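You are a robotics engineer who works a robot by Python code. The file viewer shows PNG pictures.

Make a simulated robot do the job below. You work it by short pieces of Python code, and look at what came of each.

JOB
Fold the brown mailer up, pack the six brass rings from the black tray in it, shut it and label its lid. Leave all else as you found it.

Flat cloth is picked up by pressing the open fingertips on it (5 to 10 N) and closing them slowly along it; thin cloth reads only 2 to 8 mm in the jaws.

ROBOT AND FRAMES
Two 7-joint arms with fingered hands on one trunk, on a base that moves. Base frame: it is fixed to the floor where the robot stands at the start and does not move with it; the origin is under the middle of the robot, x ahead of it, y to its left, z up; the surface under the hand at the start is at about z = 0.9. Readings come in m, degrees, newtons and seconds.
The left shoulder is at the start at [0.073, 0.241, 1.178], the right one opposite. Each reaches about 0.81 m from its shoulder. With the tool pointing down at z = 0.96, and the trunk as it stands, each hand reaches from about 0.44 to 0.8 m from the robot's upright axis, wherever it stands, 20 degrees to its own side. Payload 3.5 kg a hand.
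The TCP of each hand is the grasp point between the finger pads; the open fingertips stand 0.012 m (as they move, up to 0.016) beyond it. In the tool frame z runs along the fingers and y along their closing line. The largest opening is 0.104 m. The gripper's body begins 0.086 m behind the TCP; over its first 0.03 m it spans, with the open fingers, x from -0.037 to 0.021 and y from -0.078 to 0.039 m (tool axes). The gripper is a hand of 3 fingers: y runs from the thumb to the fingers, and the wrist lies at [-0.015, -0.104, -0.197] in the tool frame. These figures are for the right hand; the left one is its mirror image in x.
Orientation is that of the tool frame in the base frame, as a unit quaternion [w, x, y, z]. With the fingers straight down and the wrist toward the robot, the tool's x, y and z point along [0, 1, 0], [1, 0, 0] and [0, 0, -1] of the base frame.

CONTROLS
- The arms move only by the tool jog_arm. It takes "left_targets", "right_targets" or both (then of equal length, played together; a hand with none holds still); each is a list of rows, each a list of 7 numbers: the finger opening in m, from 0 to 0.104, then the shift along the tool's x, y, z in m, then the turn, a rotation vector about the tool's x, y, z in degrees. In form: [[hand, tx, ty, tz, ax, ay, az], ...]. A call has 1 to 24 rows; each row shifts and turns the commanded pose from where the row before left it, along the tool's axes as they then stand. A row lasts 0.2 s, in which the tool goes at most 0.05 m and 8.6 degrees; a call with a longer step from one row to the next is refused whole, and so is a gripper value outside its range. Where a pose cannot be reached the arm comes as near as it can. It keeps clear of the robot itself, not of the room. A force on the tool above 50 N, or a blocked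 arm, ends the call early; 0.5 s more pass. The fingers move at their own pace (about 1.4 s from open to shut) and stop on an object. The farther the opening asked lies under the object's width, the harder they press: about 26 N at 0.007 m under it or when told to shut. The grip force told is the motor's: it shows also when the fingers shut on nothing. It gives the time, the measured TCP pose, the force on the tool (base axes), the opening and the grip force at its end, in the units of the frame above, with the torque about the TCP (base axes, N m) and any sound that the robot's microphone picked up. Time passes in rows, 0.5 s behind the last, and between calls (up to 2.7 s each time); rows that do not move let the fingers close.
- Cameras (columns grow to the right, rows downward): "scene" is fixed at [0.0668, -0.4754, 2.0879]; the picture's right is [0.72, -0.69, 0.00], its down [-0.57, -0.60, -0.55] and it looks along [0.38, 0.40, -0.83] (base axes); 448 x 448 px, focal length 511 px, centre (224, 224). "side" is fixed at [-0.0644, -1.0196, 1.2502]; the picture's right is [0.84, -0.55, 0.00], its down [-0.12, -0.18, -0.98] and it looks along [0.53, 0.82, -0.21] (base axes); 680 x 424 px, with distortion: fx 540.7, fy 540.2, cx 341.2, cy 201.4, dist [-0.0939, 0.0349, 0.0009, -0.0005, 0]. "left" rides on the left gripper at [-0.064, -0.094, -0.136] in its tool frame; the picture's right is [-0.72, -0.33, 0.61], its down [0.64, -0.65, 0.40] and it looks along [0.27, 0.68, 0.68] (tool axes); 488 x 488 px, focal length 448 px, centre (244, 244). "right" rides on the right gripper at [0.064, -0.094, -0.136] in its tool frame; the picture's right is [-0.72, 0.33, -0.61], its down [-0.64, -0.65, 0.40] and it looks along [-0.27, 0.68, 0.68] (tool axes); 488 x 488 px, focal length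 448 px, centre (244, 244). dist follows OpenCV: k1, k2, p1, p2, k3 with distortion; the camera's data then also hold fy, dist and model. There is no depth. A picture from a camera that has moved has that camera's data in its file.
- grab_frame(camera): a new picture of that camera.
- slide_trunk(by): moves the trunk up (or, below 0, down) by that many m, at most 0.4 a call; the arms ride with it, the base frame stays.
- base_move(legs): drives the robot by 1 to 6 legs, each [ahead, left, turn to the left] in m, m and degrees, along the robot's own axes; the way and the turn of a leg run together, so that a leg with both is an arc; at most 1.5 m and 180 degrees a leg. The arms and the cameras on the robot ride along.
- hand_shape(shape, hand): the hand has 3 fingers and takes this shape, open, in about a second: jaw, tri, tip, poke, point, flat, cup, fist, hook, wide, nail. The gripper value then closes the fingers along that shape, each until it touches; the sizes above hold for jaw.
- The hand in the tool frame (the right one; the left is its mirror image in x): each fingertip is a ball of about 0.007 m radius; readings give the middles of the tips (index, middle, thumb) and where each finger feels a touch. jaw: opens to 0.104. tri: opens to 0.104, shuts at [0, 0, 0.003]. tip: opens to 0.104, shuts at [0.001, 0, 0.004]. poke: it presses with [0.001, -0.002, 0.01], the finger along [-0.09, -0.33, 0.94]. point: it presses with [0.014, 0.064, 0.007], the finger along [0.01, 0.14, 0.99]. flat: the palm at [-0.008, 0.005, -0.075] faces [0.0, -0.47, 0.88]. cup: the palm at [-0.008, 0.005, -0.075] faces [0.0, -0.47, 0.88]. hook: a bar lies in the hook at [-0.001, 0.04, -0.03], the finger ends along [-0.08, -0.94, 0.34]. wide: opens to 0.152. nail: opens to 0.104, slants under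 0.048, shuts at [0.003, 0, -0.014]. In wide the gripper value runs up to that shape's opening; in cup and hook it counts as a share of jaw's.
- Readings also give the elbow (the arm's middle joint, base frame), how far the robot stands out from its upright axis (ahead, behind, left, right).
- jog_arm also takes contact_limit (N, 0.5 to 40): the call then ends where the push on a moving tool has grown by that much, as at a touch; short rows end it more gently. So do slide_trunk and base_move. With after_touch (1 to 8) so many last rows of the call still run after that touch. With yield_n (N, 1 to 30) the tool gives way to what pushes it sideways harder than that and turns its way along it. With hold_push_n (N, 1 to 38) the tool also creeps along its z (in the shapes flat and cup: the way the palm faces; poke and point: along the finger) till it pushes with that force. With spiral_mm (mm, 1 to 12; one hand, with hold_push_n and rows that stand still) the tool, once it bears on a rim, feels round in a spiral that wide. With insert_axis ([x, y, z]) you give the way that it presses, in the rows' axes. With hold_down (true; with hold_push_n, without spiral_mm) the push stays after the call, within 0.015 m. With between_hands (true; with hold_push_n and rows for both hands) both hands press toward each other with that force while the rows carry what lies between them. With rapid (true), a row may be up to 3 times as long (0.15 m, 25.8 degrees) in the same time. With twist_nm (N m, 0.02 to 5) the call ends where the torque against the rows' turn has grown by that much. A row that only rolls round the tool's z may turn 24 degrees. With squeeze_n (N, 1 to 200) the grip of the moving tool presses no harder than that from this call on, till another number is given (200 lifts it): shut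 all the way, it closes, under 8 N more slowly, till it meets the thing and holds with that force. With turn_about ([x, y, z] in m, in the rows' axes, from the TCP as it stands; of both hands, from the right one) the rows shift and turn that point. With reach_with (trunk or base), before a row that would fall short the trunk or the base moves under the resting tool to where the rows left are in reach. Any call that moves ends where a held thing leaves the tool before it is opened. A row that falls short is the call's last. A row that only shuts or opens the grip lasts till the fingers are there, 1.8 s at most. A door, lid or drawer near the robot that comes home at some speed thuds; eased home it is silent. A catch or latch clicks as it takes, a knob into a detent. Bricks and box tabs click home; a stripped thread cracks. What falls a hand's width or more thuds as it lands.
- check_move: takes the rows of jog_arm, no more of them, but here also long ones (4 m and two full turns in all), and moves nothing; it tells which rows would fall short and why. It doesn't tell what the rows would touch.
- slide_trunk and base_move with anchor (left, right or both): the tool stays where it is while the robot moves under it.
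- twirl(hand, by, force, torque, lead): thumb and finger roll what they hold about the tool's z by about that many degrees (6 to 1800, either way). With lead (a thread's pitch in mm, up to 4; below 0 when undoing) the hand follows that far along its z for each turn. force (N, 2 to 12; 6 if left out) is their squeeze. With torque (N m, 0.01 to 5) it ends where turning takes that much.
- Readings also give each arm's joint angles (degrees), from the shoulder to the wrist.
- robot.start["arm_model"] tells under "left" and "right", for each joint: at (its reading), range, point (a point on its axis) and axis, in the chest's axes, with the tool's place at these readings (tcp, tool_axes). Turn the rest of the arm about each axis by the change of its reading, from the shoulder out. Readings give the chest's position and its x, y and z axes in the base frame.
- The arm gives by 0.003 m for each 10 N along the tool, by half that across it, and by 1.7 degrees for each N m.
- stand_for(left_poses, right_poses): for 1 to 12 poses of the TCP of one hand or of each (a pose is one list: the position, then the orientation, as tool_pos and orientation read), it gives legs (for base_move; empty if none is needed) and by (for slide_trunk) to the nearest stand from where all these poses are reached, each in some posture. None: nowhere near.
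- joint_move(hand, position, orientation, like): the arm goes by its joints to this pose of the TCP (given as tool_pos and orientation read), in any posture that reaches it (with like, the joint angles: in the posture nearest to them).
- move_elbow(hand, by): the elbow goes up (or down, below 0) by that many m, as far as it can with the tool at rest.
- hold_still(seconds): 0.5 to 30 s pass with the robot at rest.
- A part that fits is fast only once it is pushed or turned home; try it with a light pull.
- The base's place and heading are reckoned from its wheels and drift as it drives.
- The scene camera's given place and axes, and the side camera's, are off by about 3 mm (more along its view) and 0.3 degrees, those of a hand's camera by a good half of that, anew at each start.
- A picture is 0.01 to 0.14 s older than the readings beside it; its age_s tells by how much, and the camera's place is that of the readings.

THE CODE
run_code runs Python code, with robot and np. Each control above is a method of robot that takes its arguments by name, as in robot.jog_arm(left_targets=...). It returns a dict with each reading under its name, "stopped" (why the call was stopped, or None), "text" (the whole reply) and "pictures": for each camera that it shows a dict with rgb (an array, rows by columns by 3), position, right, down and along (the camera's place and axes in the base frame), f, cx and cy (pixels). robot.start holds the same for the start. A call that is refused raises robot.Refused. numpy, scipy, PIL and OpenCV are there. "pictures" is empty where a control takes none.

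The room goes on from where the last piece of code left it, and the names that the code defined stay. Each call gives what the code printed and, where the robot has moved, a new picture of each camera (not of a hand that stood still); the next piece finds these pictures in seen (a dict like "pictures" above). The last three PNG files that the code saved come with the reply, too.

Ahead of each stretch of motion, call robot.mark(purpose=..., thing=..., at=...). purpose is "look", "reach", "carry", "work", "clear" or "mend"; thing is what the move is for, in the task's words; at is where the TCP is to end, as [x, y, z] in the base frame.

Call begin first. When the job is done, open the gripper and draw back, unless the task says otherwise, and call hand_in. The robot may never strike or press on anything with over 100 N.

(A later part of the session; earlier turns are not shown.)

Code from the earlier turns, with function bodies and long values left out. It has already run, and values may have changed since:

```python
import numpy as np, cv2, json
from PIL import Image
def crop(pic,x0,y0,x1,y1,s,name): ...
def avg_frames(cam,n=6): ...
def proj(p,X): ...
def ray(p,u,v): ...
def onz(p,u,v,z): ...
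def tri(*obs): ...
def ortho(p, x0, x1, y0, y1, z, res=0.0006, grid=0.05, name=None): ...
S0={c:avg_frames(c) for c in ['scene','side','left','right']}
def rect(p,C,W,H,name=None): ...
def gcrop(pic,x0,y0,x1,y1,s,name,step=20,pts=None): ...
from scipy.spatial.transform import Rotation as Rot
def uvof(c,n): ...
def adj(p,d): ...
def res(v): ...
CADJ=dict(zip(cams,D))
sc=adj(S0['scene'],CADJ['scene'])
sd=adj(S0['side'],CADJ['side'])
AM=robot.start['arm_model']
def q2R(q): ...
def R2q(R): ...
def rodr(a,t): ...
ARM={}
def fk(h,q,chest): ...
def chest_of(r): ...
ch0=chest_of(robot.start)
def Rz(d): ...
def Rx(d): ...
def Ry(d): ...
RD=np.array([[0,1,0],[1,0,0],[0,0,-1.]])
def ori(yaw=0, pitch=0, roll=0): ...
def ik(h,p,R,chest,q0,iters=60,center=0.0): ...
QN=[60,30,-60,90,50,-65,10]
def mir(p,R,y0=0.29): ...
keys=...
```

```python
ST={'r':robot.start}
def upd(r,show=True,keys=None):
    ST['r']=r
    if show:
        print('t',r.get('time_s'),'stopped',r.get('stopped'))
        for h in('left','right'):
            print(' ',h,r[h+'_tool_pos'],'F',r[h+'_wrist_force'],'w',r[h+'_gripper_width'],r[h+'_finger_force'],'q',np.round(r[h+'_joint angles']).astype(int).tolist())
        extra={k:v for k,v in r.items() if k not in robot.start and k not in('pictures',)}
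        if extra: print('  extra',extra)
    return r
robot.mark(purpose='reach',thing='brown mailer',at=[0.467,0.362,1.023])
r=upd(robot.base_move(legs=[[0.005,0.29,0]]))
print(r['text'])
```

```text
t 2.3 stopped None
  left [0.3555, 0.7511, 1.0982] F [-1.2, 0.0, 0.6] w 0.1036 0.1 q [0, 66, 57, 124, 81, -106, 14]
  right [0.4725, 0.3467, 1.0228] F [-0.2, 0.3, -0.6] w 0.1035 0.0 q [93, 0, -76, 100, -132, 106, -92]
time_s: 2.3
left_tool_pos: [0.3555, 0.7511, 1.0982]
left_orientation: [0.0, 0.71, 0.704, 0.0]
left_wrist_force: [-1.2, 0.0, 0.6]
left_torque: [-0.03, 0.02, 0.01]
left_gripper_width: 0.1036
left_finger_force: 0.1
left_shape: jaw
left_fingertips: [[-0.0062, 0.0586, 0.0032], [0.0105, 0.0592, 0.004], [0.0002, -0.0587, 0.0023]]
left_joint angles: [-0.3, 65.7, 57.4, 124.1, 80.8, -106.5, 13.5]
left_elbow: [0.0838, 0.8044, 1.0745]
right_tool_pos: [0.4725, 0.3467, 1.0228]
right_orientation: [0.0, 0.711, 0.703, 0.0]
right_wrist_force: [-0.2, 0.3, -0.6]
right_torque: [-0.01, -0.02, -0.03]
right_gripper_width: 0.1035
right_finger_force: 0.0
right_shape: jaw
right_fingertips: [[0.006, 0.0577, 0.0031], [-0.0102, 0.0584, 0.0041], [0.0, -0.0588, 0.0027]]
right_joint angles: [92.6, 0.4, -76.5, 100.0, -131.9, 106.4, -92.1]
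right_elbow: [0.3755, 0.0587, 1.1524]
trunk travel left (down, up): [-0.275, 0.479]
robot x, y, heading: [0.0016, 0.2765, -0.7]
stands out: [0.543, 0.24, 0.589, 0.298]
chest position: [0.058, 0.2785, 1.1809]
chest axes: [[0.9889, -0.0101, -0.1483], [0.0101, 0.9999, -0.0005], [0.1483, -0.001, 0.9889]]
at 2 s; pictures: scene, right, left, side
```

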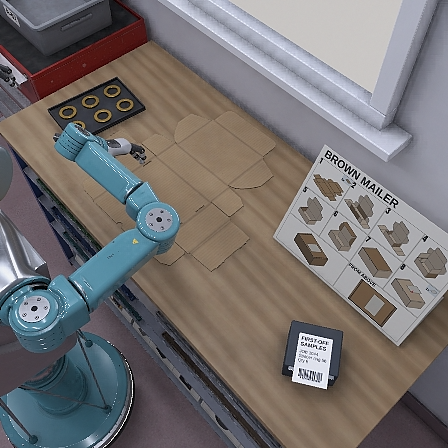

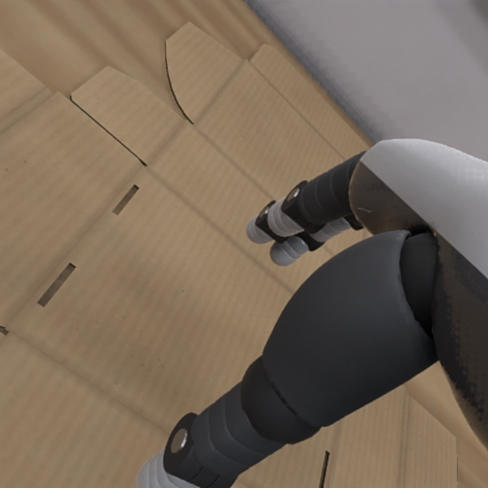

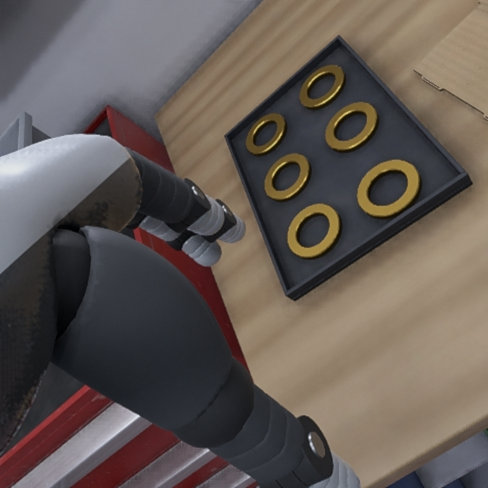

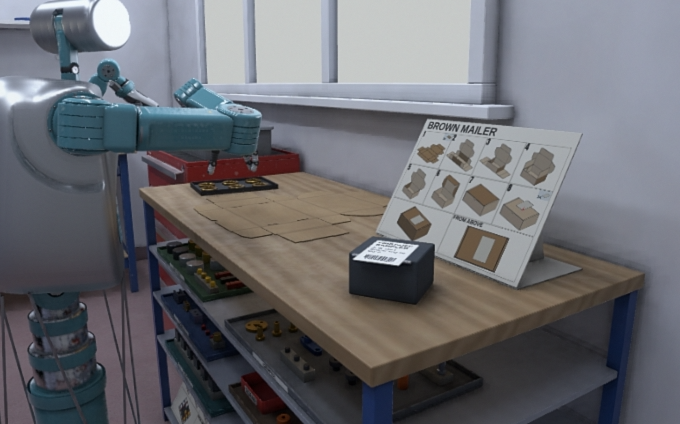

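```python
S1={c:avg_frames(c,4) for c in ['scene','side','left','right']}
ortho(S1['right'],0.35,0.95,0.1,0.62,0.9,0.0006,name='a.png')
ortho(S1['left'],0.40,0.85,0.45,0.85,0.905,0.0004,name='b.png')
gcrop(S1['left'],210,20,488,310,4,'c.png')
print(S1['right']['position'],S1['left']['position'])
```

```text
[0.3792 0.4104 1.1588] [0.2603 0.688  1.2329]
at 2 s; pictures: a.png, b.png, c.png
```

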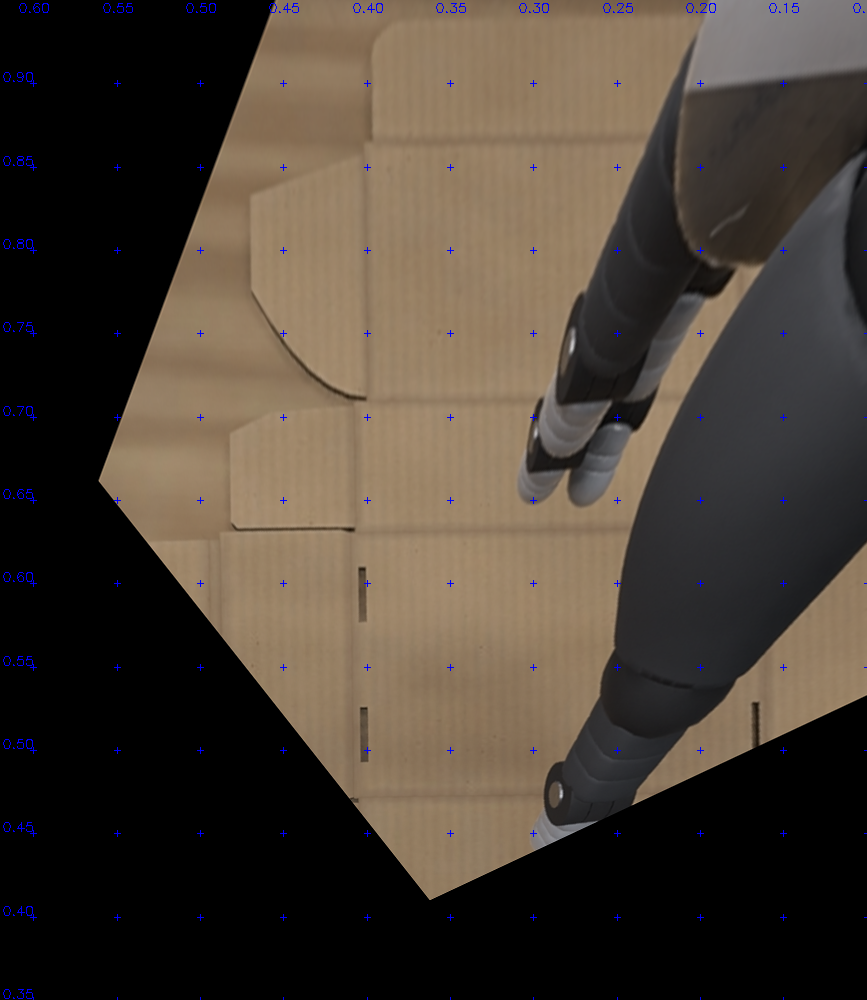

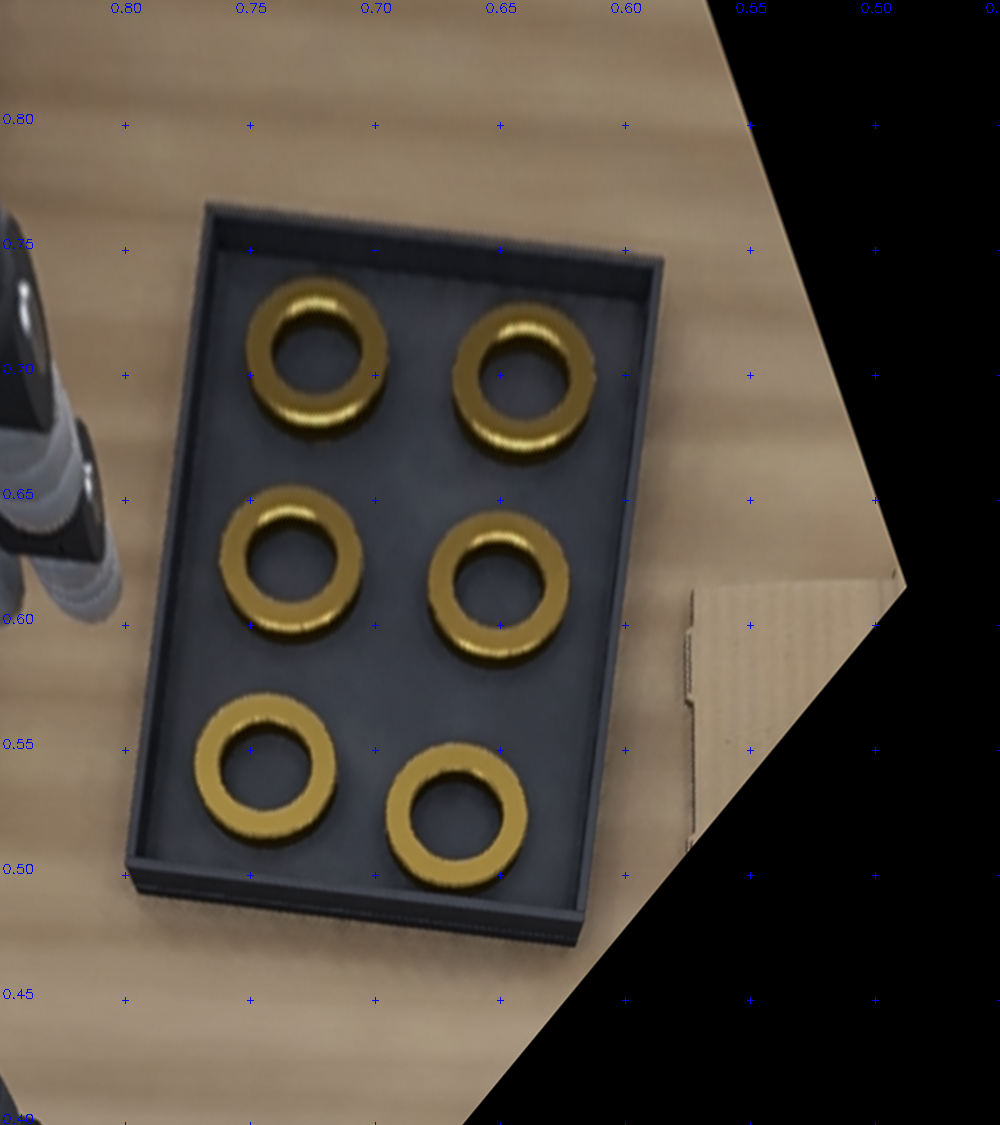

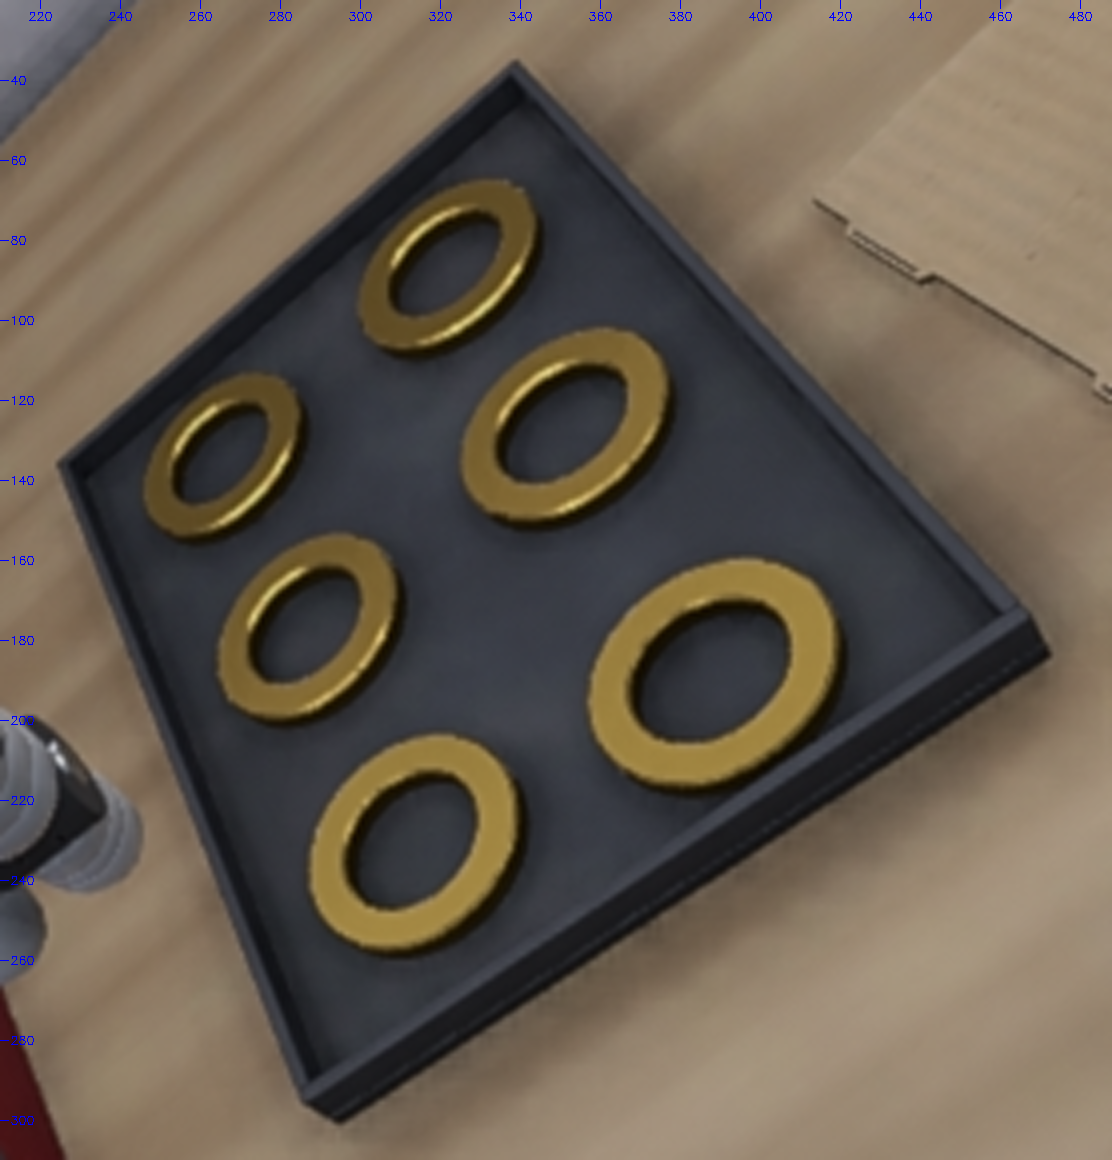

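```python
from scipy.spatial.transform import Slerp
def meas(h):
    r=ST['r']; return np.array(r[h+'_tool_pos']),q2R(r[h+'_orientation'])
CMD={h:meas(h) for h in('left','right')}
OPEN={'left':0.104,'right':0.104}
def rows_from(h,poses,start=None):
    # poses: list of (p,R,opening); one row each
    p0,R0=start or CMD[h]; rows=[]
    for p,R,w in poses:
        d=R0.T@(np.array(p)-p0); a=np.degrees(Rot.from_matrix(R0.T@R).as_rotvec())
        rows.append([float(w)]+[float(x) for x in d]+[float(x) for x in a]); p0,R0=np.array(p),R
    return rows
def line(a,b,n,ease=False):
    (p0,R0,w0),(p1,R1,w1)=a,b
    s=Slerp([0,1],Rot.from_matrix([R0,R1])); out=[]
    for i in range(1,n+1):
        t=i/n
        if ease:t=0.5*t+0.5*(3*t*t-2*t**3)
        out.append((np.array(p0)+(np.array(p1)-np.array(p0))*t,s(t).as_matrix(),w0+(w1-w0)*t))
    return out
def cur(h): return (CMD[h][0],CMD[h][1],OPEN[h])
def spline(wps,n=None,step=0.04,astep=7.5):
    # smooth path through waypoints (p,R,w), resampled into rows
    from scipy.interpolate import PchipInterpolator
    Ps=np.array([w[0] for w in wps],float); Rs=Rot.from_matrix([w[1] for w in wps]); Ws=np.array([w[2] for w in wps])
    seg=[max(np.linalg.norm(Ps[i+1]-Ps[i])/step,np.degrees((Rs[i].inv()*Rs[i+1]).magnitude())/astep,0.3) for i in range(len(wps)-1)]
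    T=np.r_[0,np.cumsum(seg)]; f=PchipInterpolator(T,Ps); s=Slerp(T,Rs)
    m=n or int(np.ceil(T[-1]))
    while True:
        ts=np.linspace(0,T[-1],m+1); ts[-1]=T[-1]
        out=[(f(t),s(t).as_matrix(),float(np.interp(t,T,Ws))) for t in ts]
        if n or max(np.linalg.norm(out[i+1][0]-out[i][0]) for i in range(m))<0.049: break
        m+=1
    return out[1:]
def ikpath(h,poses,chest=None,q0=None,show=True):
    chest=chest or chest_of(ST['r']); q=np.array(q0 if q0 is not None else ST['r'][h+'_joint angles'],float); out=[]
    for p,R,w in poses:
        q,e,m,pts=ik(h,np.array(p),R,chest,q,30,0.15); out.append((q,e,m,pts))
        if show: print(np.round(p,3),'err %.3f m %.0f'%(e,m),np.round(q).astype(int),np.round(pts[3],2))
    return out
ch=chest_of(ST['r'])
pR=np.array([0.51,0.235,1.0]); RR=ori(30,10)
qg,e,m,pts=ik('right',pR,RR,ch,QN,100,0.3); print(qg,e,m,pts[3])
q0=np.array(ST['r']['right_joint angles'])
for t in np.linspace(0,1,11):
    p,R,pts,_=fk('right',q0+(qg-q0)*t,ch); print(round(t,1),np.round(p,3),'z',np.round(R[:,2],2),'wrist',np.round(pts[5],2))
```

```text
[ 87.4211  35.1277 -77.8567 119.2322  47.0498 -70.5769  55.6861] 3.581768616422857e-16 24.767782779263797 [ 0.3329 -0.1154  1.1334]
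0.0 [0.472 0.346 1.023] z [-0. -0. -1.] wrist [0.37 0.33 1.22]
0.1 [0.414 0.398 1.012] z [-0.31  0.34 -0.89] wrist [0.38 0.31 1.22]
0.2 [0.355 0.438 1.041] z [-0.56  0.62 -0.54] wrist [0.38 0.3  1.21]
0.3 [0.321 0.464 1.101] z [-0.58  0.81 -0.07] wrist [0.39 0.28 1.21]
0.4 [0.328 0.472 1.171] z [-0.33  0.88  0.34] wrist [0.39 0.26 1.2 ]
0.5 [0.375 0.463 1.223] z [0.12 0.84 0.52] wrist [0.4  0.24 1.2 ]
0.6 [0.443 0.439 1.238] z [0.57 0.72 0.4 ] wrist [0.4  0.22 1.19]
0.7 [0.509 0.401 1.209] z [0.84 0.54 0.02] wrist [0.4  0.21 1.19]
0.8 [0.549 0.352 1.147] z [ 0.83  0.36 -0.43] wrist [0.4  0.19 1.18]
0.9 [0.55  0.296 1.07 ] z [ 0.56  0.2  -0.8 ] wrist [0.4  0.17 1.18]
1.0 [0.51  0.235 1.   ] z [ 0.15  0.09 -0.98] wrist [0.4  0.15 1.18]
at 2 s; pictures: none, as the robot has not moved
```

```python
robot.mark(purpose='reach',thing='brown mailer (hold its floor down)',at=pR.tolist())
try:
    r=upd(robot.joint_move(hand='right',position=pR.tolist(),orientation=R2q(RR),like=[float(x) for x in qg]))
    CMD['right']=(pR,RR)
    print(r['text'])
except robot.Refused as e:
    print('refused',e)
```

```text
t 6.9 stopped None
  left [0.3554, 0.7509, 1.0985] F [-0.1, 0.7, 0.9] w 0.1036 0.0 q [0, 66, 57, 124, 81, -106, 13]
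  right [0.5115, 0.2351, 0.9989] F [0.3, -0.4, 0.8] w 0.1038 0.2 q [87, 35, -77, 119, 47, -71, 55]
time_s: 6.9
left_tool_pos: [0.3554, 0.7509, 1.0985]
left_orientation: [0.0, 0.71, 0.704, 0.0]
left_wrist_force: [-0.1, 0.7, 0.9]
left_torque: [0.0, 0.02, 0.0]
left_gripper_width: 0.1036
left_finger_force: 0.0
left_shape: jaw
left_fingertips: [[-0.0062, 0.0586, 0.0032], [0.0105, 0.0592, 0.004], [0.0002, -0.0587, 0.0023]]
left_joint angles: [-0.4, 65.5, 57.3, 124.1, 80.6, -106.4, 13.4]
left_elbow: [0.083, 0.8026, 1.0771]
right_tool_pos: [0.5115, 0.2351, 0.9989]
right_orientation: [0.043, 0.496, 0.864, 0.075]
right_wrist_force: [0.3, -0.4, 0.8]
right_torque: [0.01, 0.01, -0.03]
right_gripper_width: 0.1038
right_finger_force: 0.2
right_shape: jaw
right_fingertips: [[0.006, 0.0577, 0.0031], [-0.0102, 0.0584, 0.0041], [0.0, -0.0588, 0.0027]]
right_joint angles: [86.8, 35.0, -77.4, 119.1, 47.1, -70.7, 55.0]
right_elbow: [0.3321, -0.1156, 1.1324]
trunk travel left (down, up): [-0.275, 0.479]
robot x, y, heading: [0.0016, 0.2769, -0.7]
stands out: [0.577, 0.24, 0.588, 0.456]
chest position: [0.0575, 0.2788, 1.1816]
chest axes: [[0.9891, -0.0101, -0.1471], [0.0102, 0.9999, 0.0001], [0.1471, -0.0016, 0.9891]]
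at 7 s; pictures: scene, right, side
```

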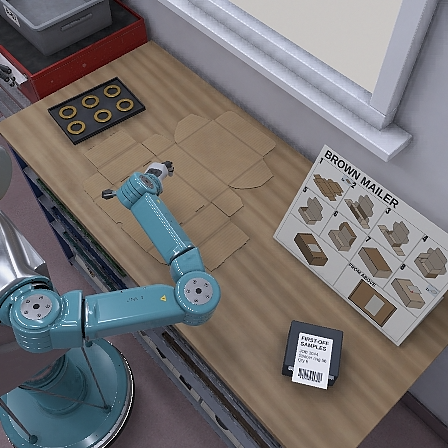

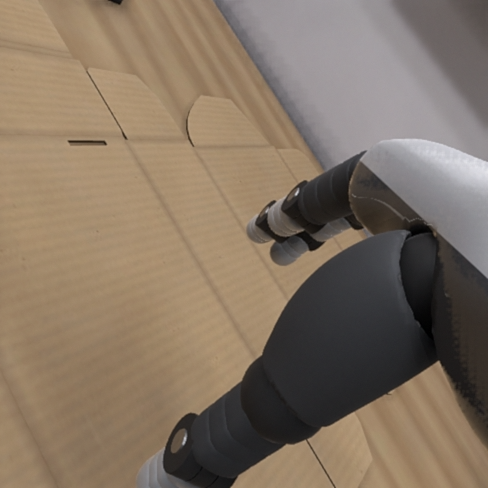

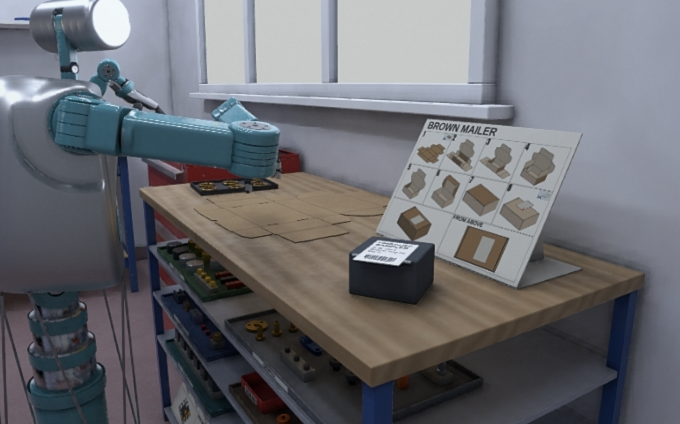

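```python
robot.mark(purpose='reach',thing='front wall of the brown mailer',at=[0.395,0.34,0.93])
r=upd(robot.hand_shape(shape='nail',hand='left'))
print(r['left_fingertips'],r['left_shape'])
CMD['left']=meas('left')
pL=np.array([0.400,0.340,0.945]); RL=ori(-6,0)
pathL=spline([cur('left'),(np.array([0.385,0.50,1.03]),ori(-6,0),0.06),(pL,RL,0.044)],step=0.04)
pRh=np.array([0.570,0.222,0.925]); RRh=ori(60,0)
pathR=spline([cur('right'),(pRh,RRh,0.012)],n=len(pathL))
print(len(pathL))
c=robot.check_move(left_targets=rows_from('left',pathL),right_targets=rows_from('right',pathR)); print(c['text'])
_=ikpath('left',pathL)
```

```text
t 7.8 stopped None
  left [0.3554, 0.751, 1.0985] F [0.3, 0.4, -0.4] w 0.0976 0.1 q [0, 66, 57, 124, 81, -106, 13]
  right [0.5116, 0.2355, 0.9989] F [0.9, -0.4, 0.3] w 0.1038 0.0 q [87, 35, -77, 119, 47, -71, 55]
[[0.0003, 0.058, 0.0023], [0.0081, -0.0029, -0.0422], [0.0002, -0.0587, 0.0023]] nail
12
left hand would fall short: row 5, 6, 7, 8, 9, 10, 11, 12 (row 5: joint 4 at its end (1 is at the shoulder); short by 0.033 m and 1.0 degrees; another posture of the arm reaches the last pose; with reach_with the robot looks for a place from which the rows are in reach)
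left fingertips at the last pose, as now bent (base frame): [[0.457, 0.333, 0.943], [0.396, 0.349, 0.988], [0.339, 0.346, 0.943]]
right fingertips at the last pose, as now bent (base frame): [[0.594, 0.275, 0.922], [0.609, 0.268, 0.921], [0.54, 0.171, 0.923]]
[0.36  0.714 1.093] err 0.000 m 14 [-17  71  65 130  85 -96  22] [0.06 0.81 1.11]
[0.365 0.678 1.085] err 0.000 m 9 [-20  74  64 135  84 -92  30] [0.07 0.82 1.12]
[0.369 0.642 1.076] err 0.000 m 4 [-19  78  58 140  83 -89  38] [0.08 0.82 1.14]
[0.373 0.606 1.066] err 0.007 m 1 [-15  84  50 143  80 -85  47] [0.1  0.82 1.16]
[0.377 0.571 1.055] err 0.031 m 1 [-11  93  40 143  78 -78  57] [0.11 0.82 1.2 ]
[0.381 0.537 1.043] err 0.050 m 1 [-10 106  32 143  74 -67  69] [0.14 0.8  1.26]
[0.385 0.503 1.031] err 0.060 m 1 [-17 119  35 143  69 -61  83] [0.17 0.78 1.31]
[0.388 0.469 1.017] err 0.057 m 1 [-28 127  43 143  64 -61  94] [0.22 0.75 1.33]
[0.391 0.436 1.002] err 0.042 m 1 [-38 136  50 143  60 -65 103] [0.26 0.71 1.32]
[0.394 0.404 0.984] err 0.017 m 1 [-47 143  56 143  57 -69 110] [0.3  0.68 1.31]
[0.397 0.372 0.965] err 0.017 m 1 [-59 146  64 141  54 -77 112] [0.33 0.66 1.27]
[0.4   0.34  0.945] err 0.069 m 1 [-65 146  68 137  51 -82 113] [0.34 0.66 1.24]
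at 8 s; pictures: scene, left, side
```

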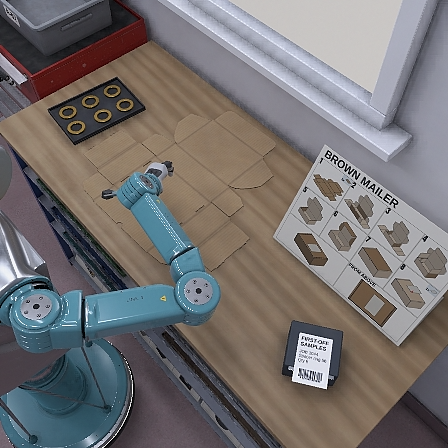

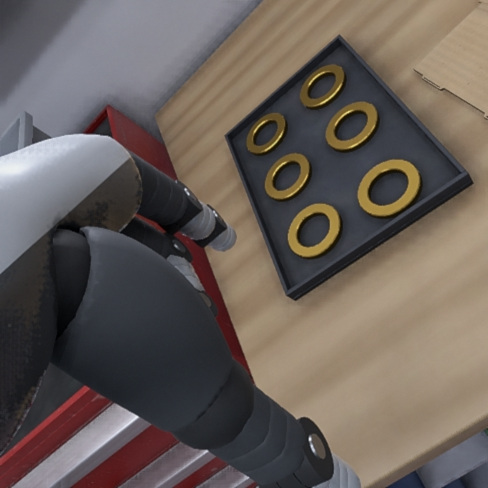

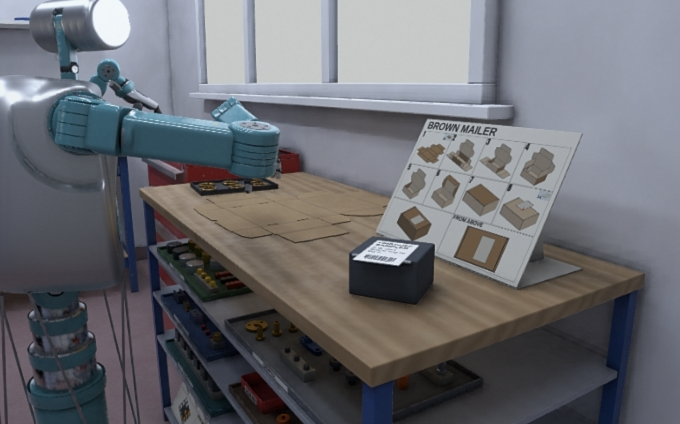

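```python
ch=chest_of(ST['r'])
pL=np.array([0.405,0.345,0.985]); RL=ori(-6,0)
for seed in ([80,31,-90,125,45,-90,90],[50,35,-70,133,15,-100,80]):
    qg,e,m,pts=ik('left',pL,RL,ch,seed,100,0.3); print(qg,e,m,pts[3])
q0=np.array(ST['r']['left_joint angles'])
for t in np.linspace(0,1,11):
    p,R,pts,_=fk('left',q0+(qg-q0)*t,ch); print(round(t,1),np.round(p,3),'z',np.round(R[:,2],2),'wrist',np.round(pts[5],2),'elbow',np.round(pts[3],2))
# jog alternative that passes further out
pathL=spline([cur('left'),(np.array([0.46,0.62,1.05]),ori(-10,0),0.08),(np.array([0.46,0.46,1.0]),ori(-10,0),0.06),(np.array([0.40,0.34,0.945]),RL,0.044)],step=0.04)
c=robot.check_move(left_targets=rows_from('left',pathL)); print(c['text'])
_=ikpath('left',pathL)
```

```text
[ 110.1621   29.8999 -100.0543  136.8083   57.6233  -87.9403  104.2775] 6.416866645435328e-16 7.191652680736212 [0.352  0.6423 1.2296]
[ 110.1613   29.9    -100.0535  136.8083   57.6231  -87.941   104.2771] 4.2061575710974217e-16 7.191652761809422 [0.352  0.6423 1.2296]
0.0 [0.355 0.751 1.097] z [-0. -0. -1.] wrist [0.25 0.77 1.29] elbow [0.08 0.8  1.07]
0.1 [0.385 0.707 1.074] z [-0.01 -0.13 -0.99] wrist [0.28 0.75 1.27] elbow [0.11 0.79 1.05]
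0.2 [0.412 0.652 1.059] z [-0.03 -0.24 -0.97] wrist [0.31 0.71 1.25] elbow [0.14 0.78 1.04]
0.3 [0.434 0.59  1.053] z [-0.06 -0.32 -0.95] wrist [0.34 0.67 1.24] elbow [0.18 0.77 1.04]
0.4 [0.446 0.524 1.053] z [-0.08 -0.36 -0.93] wrist [0.36 0.62 1.24] elbow [0.22 0.75 1.04]
0.5 [0.448 0.46  1.055] z [-0.11 -0.37 -0.92] wrist [0.37 0.56 1.24] elbow [0.25 0.73 1.05]
0.6 [0.44  0.404 1.053] z [-0.13 -0.34 -0.93] wrist [0.36 0.5  1.24] elbow [0.29 0.71 1.08]
0.7 [0.425 0.361 1.045] z [-0.13 -0.29 -0.95] wrist [0.35 0.45 1.24] elbow [0.32 0.7  1.11]
0.8 [0.411 0.334 1.029] z [-0.11 -0.21 -0.97] wrist [0.33 0.41 1.22] elbow [0.34 0.68 1.14]
0.9 [0.403 0.329 1.007] z [-0.06 -0.11 -0.99] wrist [0.31 0.38 1.21] elbow [0.35 0.66 1.18]
1.0 [0.405 0.345 0.985] z [-0. -0. -1.] wrist [0.3  0.37 1.18] elbow [0.35 0.64 1.23]
left hand would fall short: row 13 (row 13: joint 1, 2 at its end (1 is at the shoulder); short by 0.032 m and 1.0 degrees; another posture of the arm reaches the last pose; with reach_with the robot looks for a place from which the rows are in reach)
left fingertips at the last pose, as now bent (base frame): [[0.457, 0.333, 0.943], [0.396, 0.349, 0.992], [0.339, 0.346, 0.943]]
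[0.389 0.726 1.088] err 0.000 m 20 [-13  73  57 124  83 -92  18] [0.07 0.82 1.11]
[0.419 0.699 1.078] err 0.000 m 21 [-13  80  49 123  82 -84  22] [0.09 0.82 1.14]
[0.443 0.67  1.068] err 0.000 m 21 [-10  88  39 123  82 -75  27] [0.11 0.82 1.18]
[0.457 0.64  1.057] err 0.000 m 20 [ -9  96  30 124  83 -65  32] [0.12 0.82 1.22]
[0.46  0.609 1.046] err 0.000 m 17 [-10 104  25 127  82 -57  40] [0.13 0.81 1.25]
[0.46  0.574 1.036] err 0.000 m 14 [-15 112  26 130  78 -51  51] [0.16 0.79 1.28]
[0.46  0.537 1.025] err 0.000 m 12 [-22 120  31 132  72 -49  64] [0.19 0.77 1.31]
[0.46  0.5   1.014] err 0.000 m 10 [-30 126  37 134  67 -50  75] [0.22 0.75 1.31]
[0.46  0.464 1.002] err 0.000 m 10 [-37 132  44 134  63 -52  84] [0.25 0.73 1.31]
[0.456 0.432 0.989] err 0.000 m 9 [-44 138  49 134  59 -57  93] [0.28 0.7  1.31]
[0.442 0.4   0.975] err 0.000 m 3 [-50 144  54 135  56 -63 101] [0.31 0.68 1.3 ]
[0.422 0.369 0.96 ] err 0.016 m 1 [-59 146  63 136  54 -73 107] [0.33 0.66 1.27]
[0.4   0.34  0.945] err 0.069 m 1 [-65 146  68 137  51 -82 113] [0.34 0.66 1.24]
at 10 s; pictures: scene, side
```

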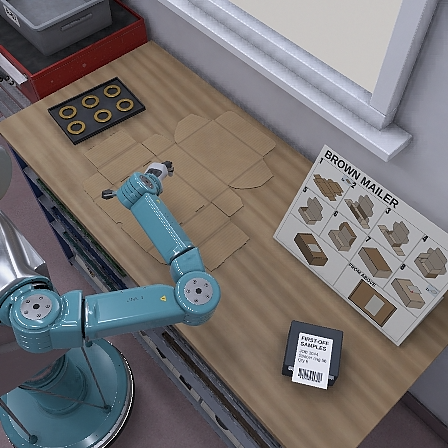

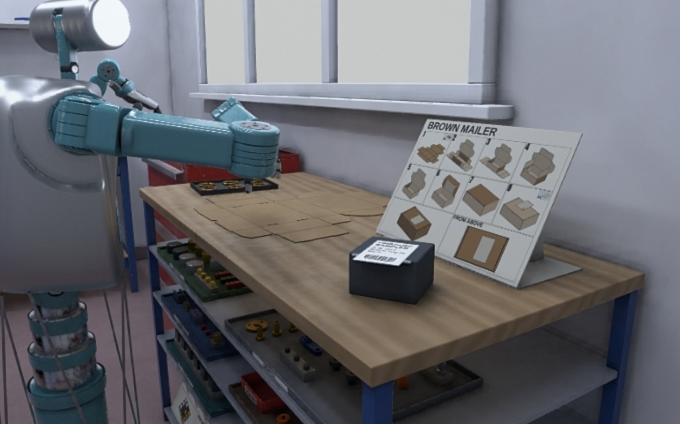

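```python
def jog(L=None,R=None,show=True,**kw):
    a={}
    if L is not None: a['left_targets']=rows_from('left',L)
    if R is not None: a['right_targets']=rows_from('right',R)
    r=upd(robot.jog_arm(**a,**kw),show)
    for h,Pp in(('left',L),('right',R)):
        if Pp is None: continue
        OPEN[h]=Pp[-1][2]; CMD[h]=(np.array(Pp[-1][0],float),Pp[-1][1])
        p,Rm=meas(h); d=p-CMD[h][0]; da=np.degrees(Rot.from_matrix(Rm@CMD[h][1].T).as_rotvec())
        if show: print('  ',h,'meas-cmd mm',np.round(d*1000,1),'deg',np.round(da,1),'tips',r[h+'_fingertips'])
        if r['stopped'] or kw.get('hold_push_n') or np.linalg.norm(d)>0.006 or np.linalg.norm(da)>2.5:
            CMD[h]=(p,Rm)
            if show: print('   (cmd reset to measured)')
    return r
def chk(L=None,R=None):
    a={}
    if L is not None: a['left_targets']=rows_from('left',L)
    if R is not None: a['right_targets']=rows_from('right',R)
    c=robot.check_move(**a); print('\n'.join(l for l in c['text'].split('\n') if 'fingertips' not in l)); return c
def still(h,n=1,w=None): return [(CMD[h][0],CMD[h][1],OPEN[h] if w is None else w)]*n
robot.mark(purpose='reach',thing='brown mailer (hold its floor down)',at=[0.570,0.222,0.913])
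pathR=line(cur('right'),(np.array([0.570,0.222,0.919]),ori(60,0),0.014),8,ease=True)
chk(R=pathR)
jog(R=pathR)
robot.mark(purpose='work',thing='brown mailer (hold its floor down)',at=[0.570,0.222,0.913])
r=jog(R=still('right',4),hold_push_n=14,hold_down=True)
print(r['text'])
```

```text
every row is in reach
t 12.2 stopped None
  left [0.3555, 0.751, 1.0985] F [0.3, 0.3, -0.4] w 0.0976 0.1 q [0, 66, 57, 124, 81, -106, 13]
  right [0.5682, 0.2212, 0.918] F [-0.8, 0.4, -0.3] w 0.0167 0.1 q [85, 29, -82, 85, 82, -54, -7]
  extra {"right joints allow a turn about the tool's z of": [160.0, -60.0]}
   right meas-cmd mm [-1.8 -0.8 -1. ] deg [ 0.2 -0.2 -0. ] tips [[0.0063, 0.0143, 0.0037], [-0.0104, 0.0148, 0.004], [0.0005, -0.0166, 0.0031]]
t 13.5 stopped None
  left [0.3534, 0.7513, 1.0968] F [-0.2, 0.0, 0.2] w 0.0976 0.0 q [0, 66, 57, 124, 81, -106, 13]
  right [0.5686, 0.2228, 0.914] F [-0.3, 0.6, 14.5] w 0.0151 0.0 q [84, 29, -82, 85, 82, -53, -7]
  extra {'left_mean force': [-0.07, -0.12, -0.13], 'right_mean force': [-0.55, -0.43, 11.43], 'right_still pressing with': 14, 'right_touch': [[0.0095, 0.0135, 0.0121], None, [0.0034, -0.0153, 0.0117]], "right joints allow a turn about the tool's z of": [160.0, -60.0]}
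   right meas-cmd mm [-1.4  0.8 -5. ] deg [ 0.4 -0.3  0.1] tips [[0.0067, 0.0144, 0.0034], [-0.0109, 0.0149, 0.0039], [-0.0003, -0.0125, 0.0025]]
   (cmd reset to measured)
time_s: 13.5
left_tool_pos: [0.3534, 0.7513, 1.0968]
left_orientation: [0.0, 0.71, 0.704, 0.0]
left_wrist_force: [-0.2, 0.0, 0.2]
left_mean force: [-0.07, -0.12, -0.13]
left_torque: [0.02, -0.01, -0.01]
left_gripper_width: 0.0976
left_finger_force: 0.0
left_shape: nail
left_fingertips: [[0.0003, 0.058, 0.0023], [0.0097, -0.004, -0.0465], [-0.0003, -0.0601, 0.0018]]
left_joint angles: [-0.4, 65.6, 57.4, 124.1, 80.7, -106.4, 13.4]
left_elbow: [0.08, 0.8034, 1.0775]
right_tool_pos: [0.5686, 0.2228, 0.914]
right_orientation: [0.002, 0.258, 0.966, 0.004]
right_wrist_force: [-0.3, 0.6, 14.5]
right_mean force: [-0.55, -0.43, 11.43]
right_still pressing with: 14
right_torque: [-0.07, 0.17, -0.01]
right_gripper_width: 0.0151
right_finger_force: 0.0
right_shape: jaw
right_fingertips: [[0.0067, 0.0144, 0.0034], [-0.0109, 0.0149, 0.0039], [-0.0003, -0.0125, 0.0025]]
right_touch: [[0.0095, 0.0135, 0.0121], -, [0.0034, -0.0153, 0.0117]]
right_joint angles: [84.4, 29.0, -81.5, 84.8, 82.0, -53.1, -7.3]
right_elbow: [0.3439, -0.0857, 1.1142]
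right joints allow a turn about the tool's z of: [160.0, -60.0]
trunk travel left (down, up): [-0.275, 0.479]
robot x, y, heading: [0.0016, 0.277, -0.7]
stands out: [0.609, 0.24, 0.589, 0.43]
chest position: [0.0573, 0.2791, 1.1815]
chest axes: [[0.9891, -0.0101, -0.1468], [0.0101, 0.9999, -0.0002], [0.1468, -0.0013, 0.9892]]
at 14 s; pictures: scene, right, side
```

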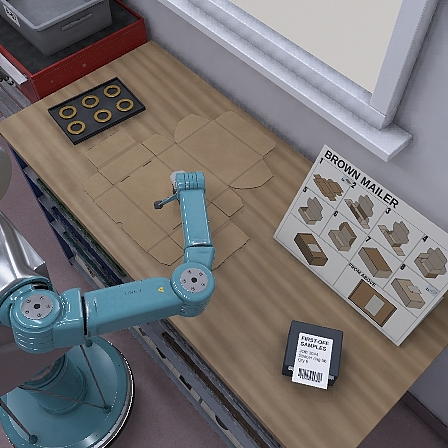

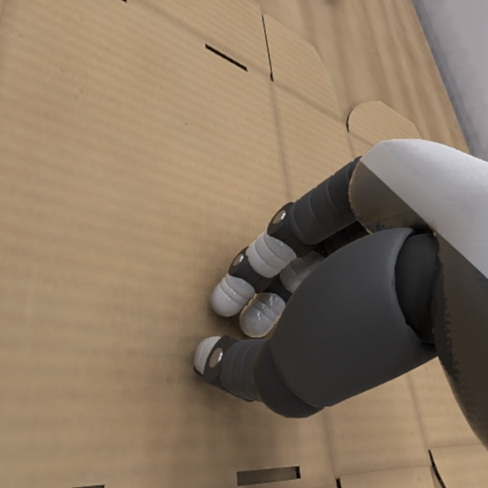

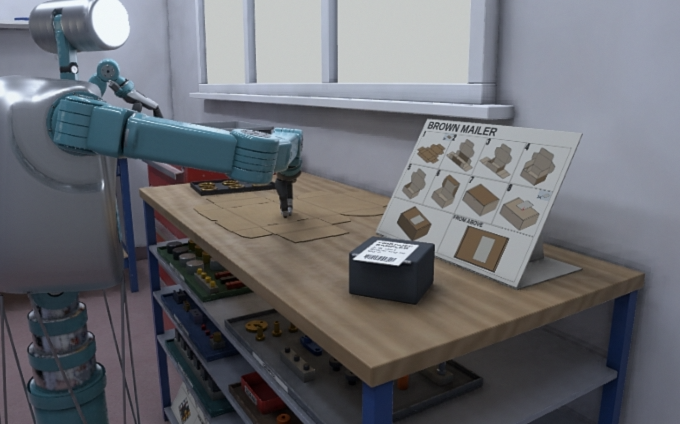

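```python
S2={c:avg_frames(c,4) for c in ['scene','side','right','left']}
a=gcrop(S1['side'],180,170,400,255,6,None);b=gcrop(S2['side'],180,170,400,255,6,None)
Image.fromarray(np.vstack([a,b])).save('a.png')
a=gcrop(S0['scene'],70,100,290,280,4,None);b=gcrop(S2['scene'],70,100,290,280,4,None)
Image.fromarray(np.hstack([a,b])).save('b.png')
a=gcrop(S1['left'],380,0,488,140,6,None);b=gcrop(S2['left'],380,0,488,140,6,None)
Image.fromarray(np.hstack([a,b])).save('c.png')
```

```text
at 17 s; pictures: a.png, b.png, c.png
```

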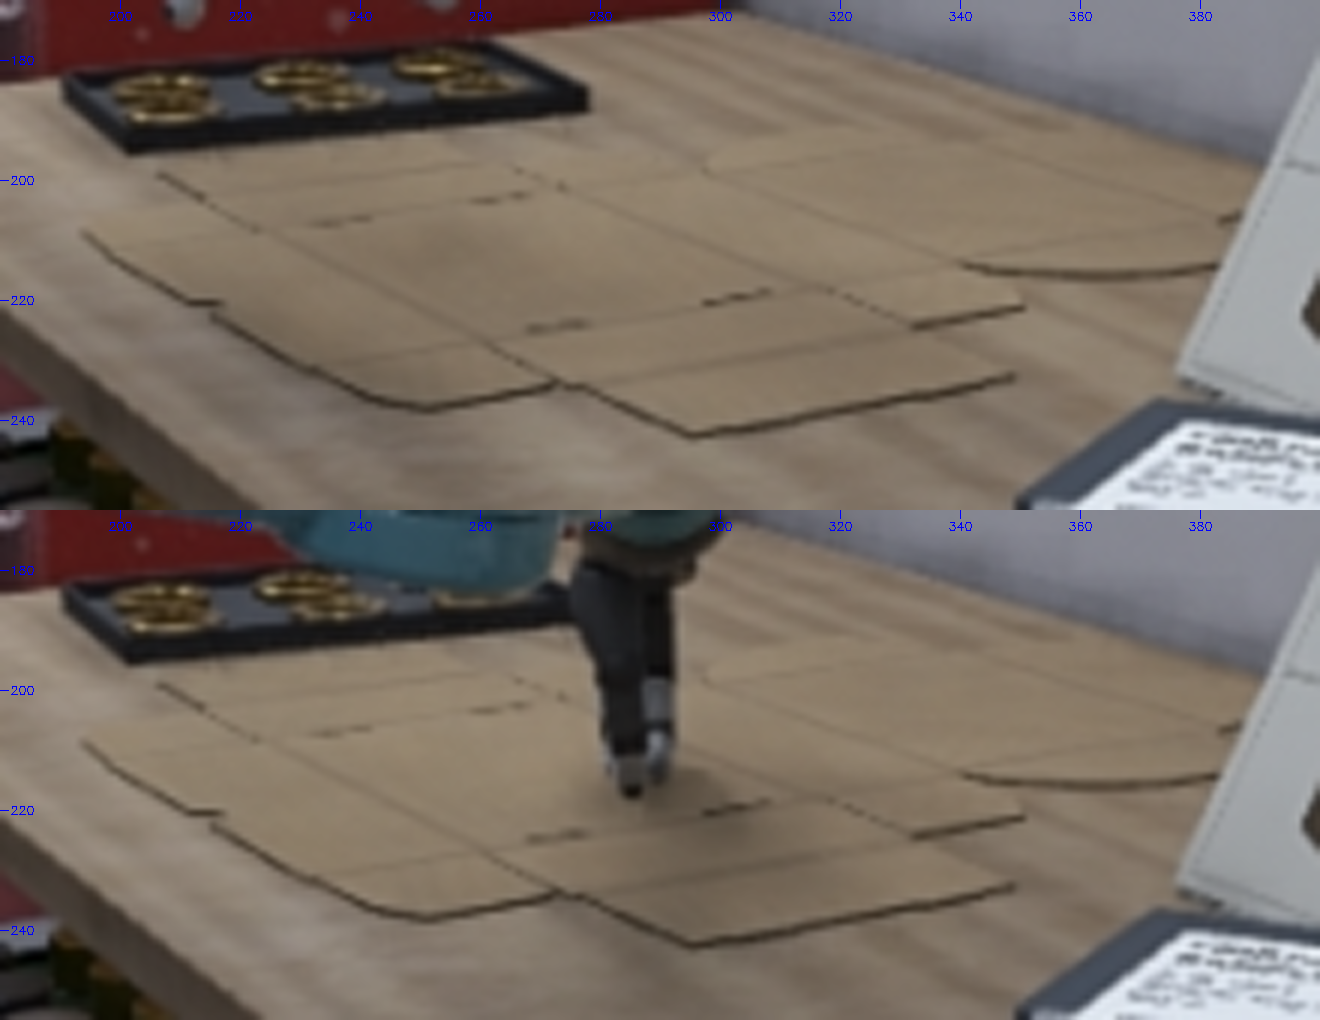

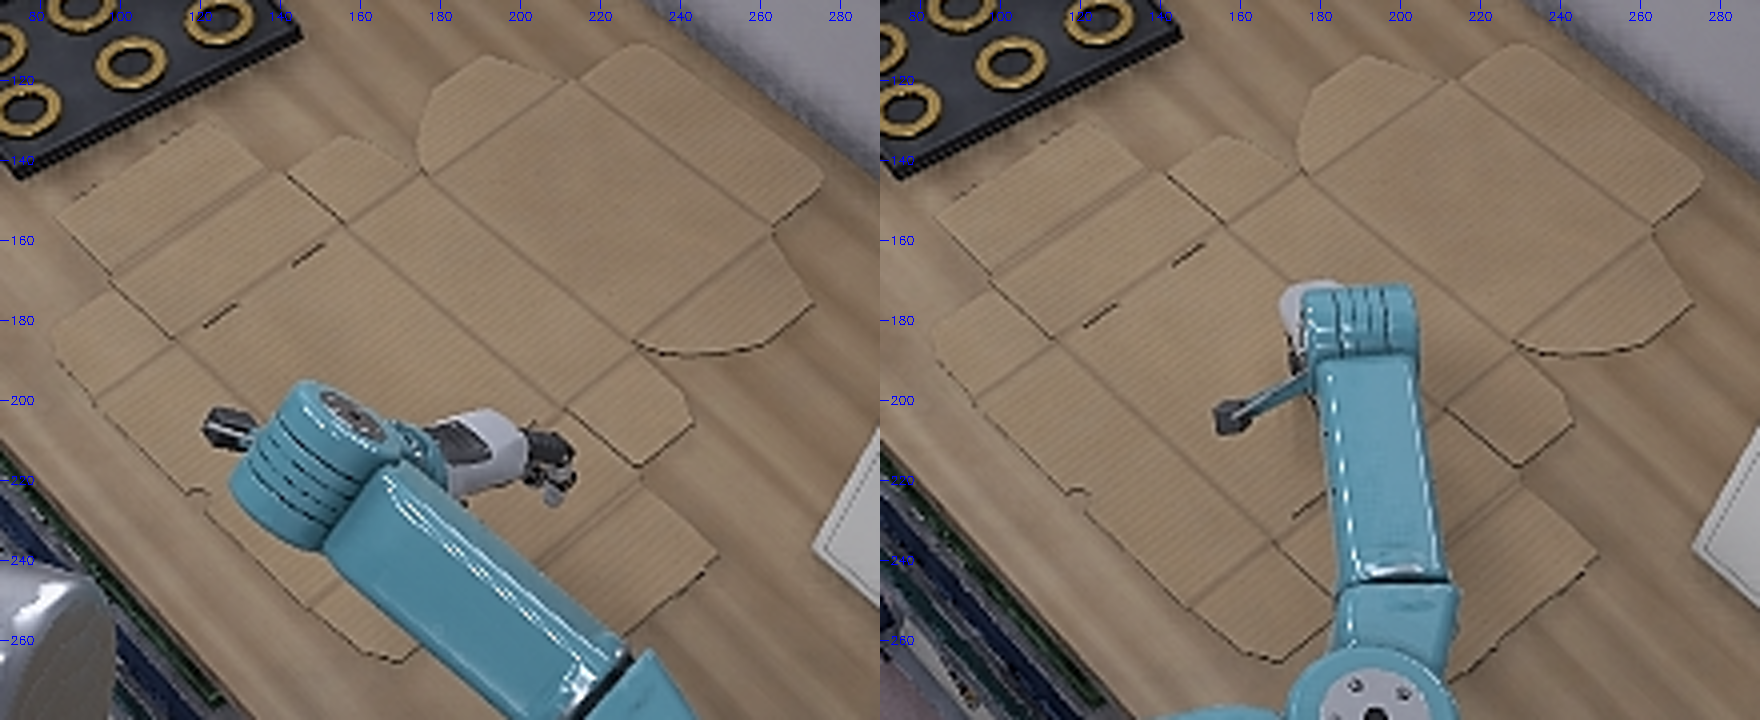

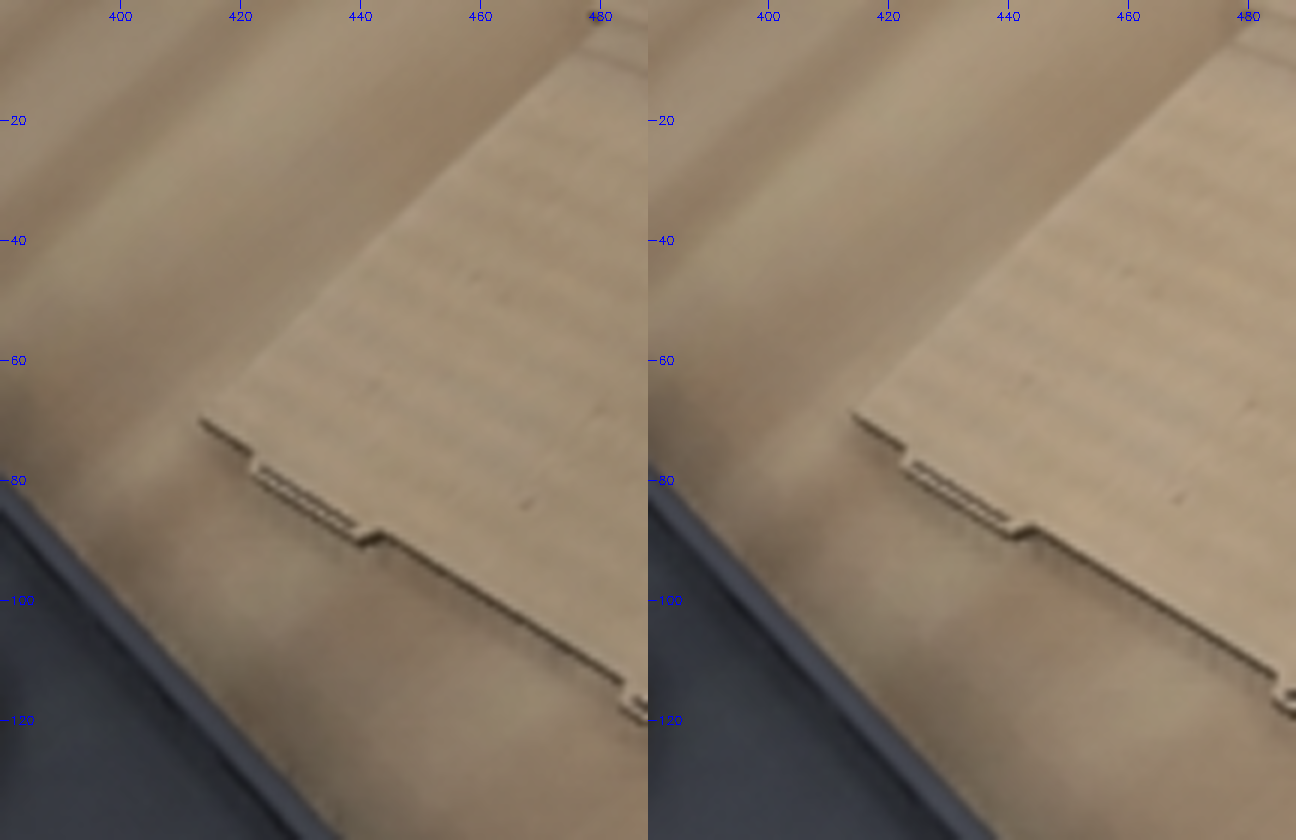

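```python
ch=chest_of(ST['r'])
pL=np.array([0.415,0.345,0.985]); RL=ori(-6,0)
qg,e,m,pts=ik('left',pL,RL,ch,[90,33,-90,133,45,-90,95],40,0.0); print(qg,e,m,pts[3])
robot.mark(purpose='reach',thing='front wall of the brown mailer',at=[0.405,0.342,0.925])
r=upd(robot.joint_move(hand='left',position=pL.tolist(),orientation=R2q(RL),like=[float(x) for x in qg]))
CMD['left']=(pL,RL)
path=line(cur('left'),(np.array([0.405,0.342,0.93]),RL,0.044),5,ease=True)
path=[(p,R,0.044) for p,R,w in path]
c=chk(L=path)
if 'every row' in c['text']:
    r=jog(L=path)
```

```text
[ 95.7353  30.9744 -86.5536 134.8541  52.8861 -97.5241  94.848 ] 5.450752889559975e-08 9.145929709381505 [0.354  0.6473 1.1673]
t 17.4 stopped stopped (right hand): the held thing left the tool; the commanded pose is now the measured one
  left [0.3537, 0.7517, 1.0968] F [-0.1, -0.1, 0.3] w 0.0976 0.1 q [0, 66, 57, 124, 81, -106, 13]
  right [0.5696, 0.2238, 0.9137] F [-0.5, 1.4, 13.9] w 0.0111 0.0 q [84, 29, -82, 85, 82, -53, -7]
  extra {'right_still pressing with': 14, 'right_touch': [[0.0097, 0.0105, 0.0112], [-0.0066, 0.0094, 0.0108], [0.0038, -0.0112, 0.0107]], 'stopped (right hand)': 'the held thing left the tool; the commanded pose is now the measured one'}
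every row is in reach
t 19.6 stopped None
  left [0.3465, 0.7462, 1.0431] F [0.3, -0.2, 0.5] w 0.0432 0.0 q [-12, 58, 61, 130, 76, -100, 11]
  right [0.5693, 0.2249, 0.9163] F [0.4, 2.5, 13.8] w 0.013 0.1 q [85, 29, -82, 85, 82, -53, -7]
  extra {'right_still pressing with': 14, 'right_touch': [None, None, [0.0035, -0.0189, 0.0124]], "left joints allow a turn about the tool's z of": [190.0, -60.0]}
   left meas-cmd mm [-58.5 404.2 113.1] deg [-0.  -0.2  5.4] tips [[-0.0011, 0.0289, -0.0143], [0.0097, -0.004, -0.0465], [-0.0008, -0.0293, -0.0145]]
   (cmd reset to measured)
at 20 s; pictures: scene, left, side
```

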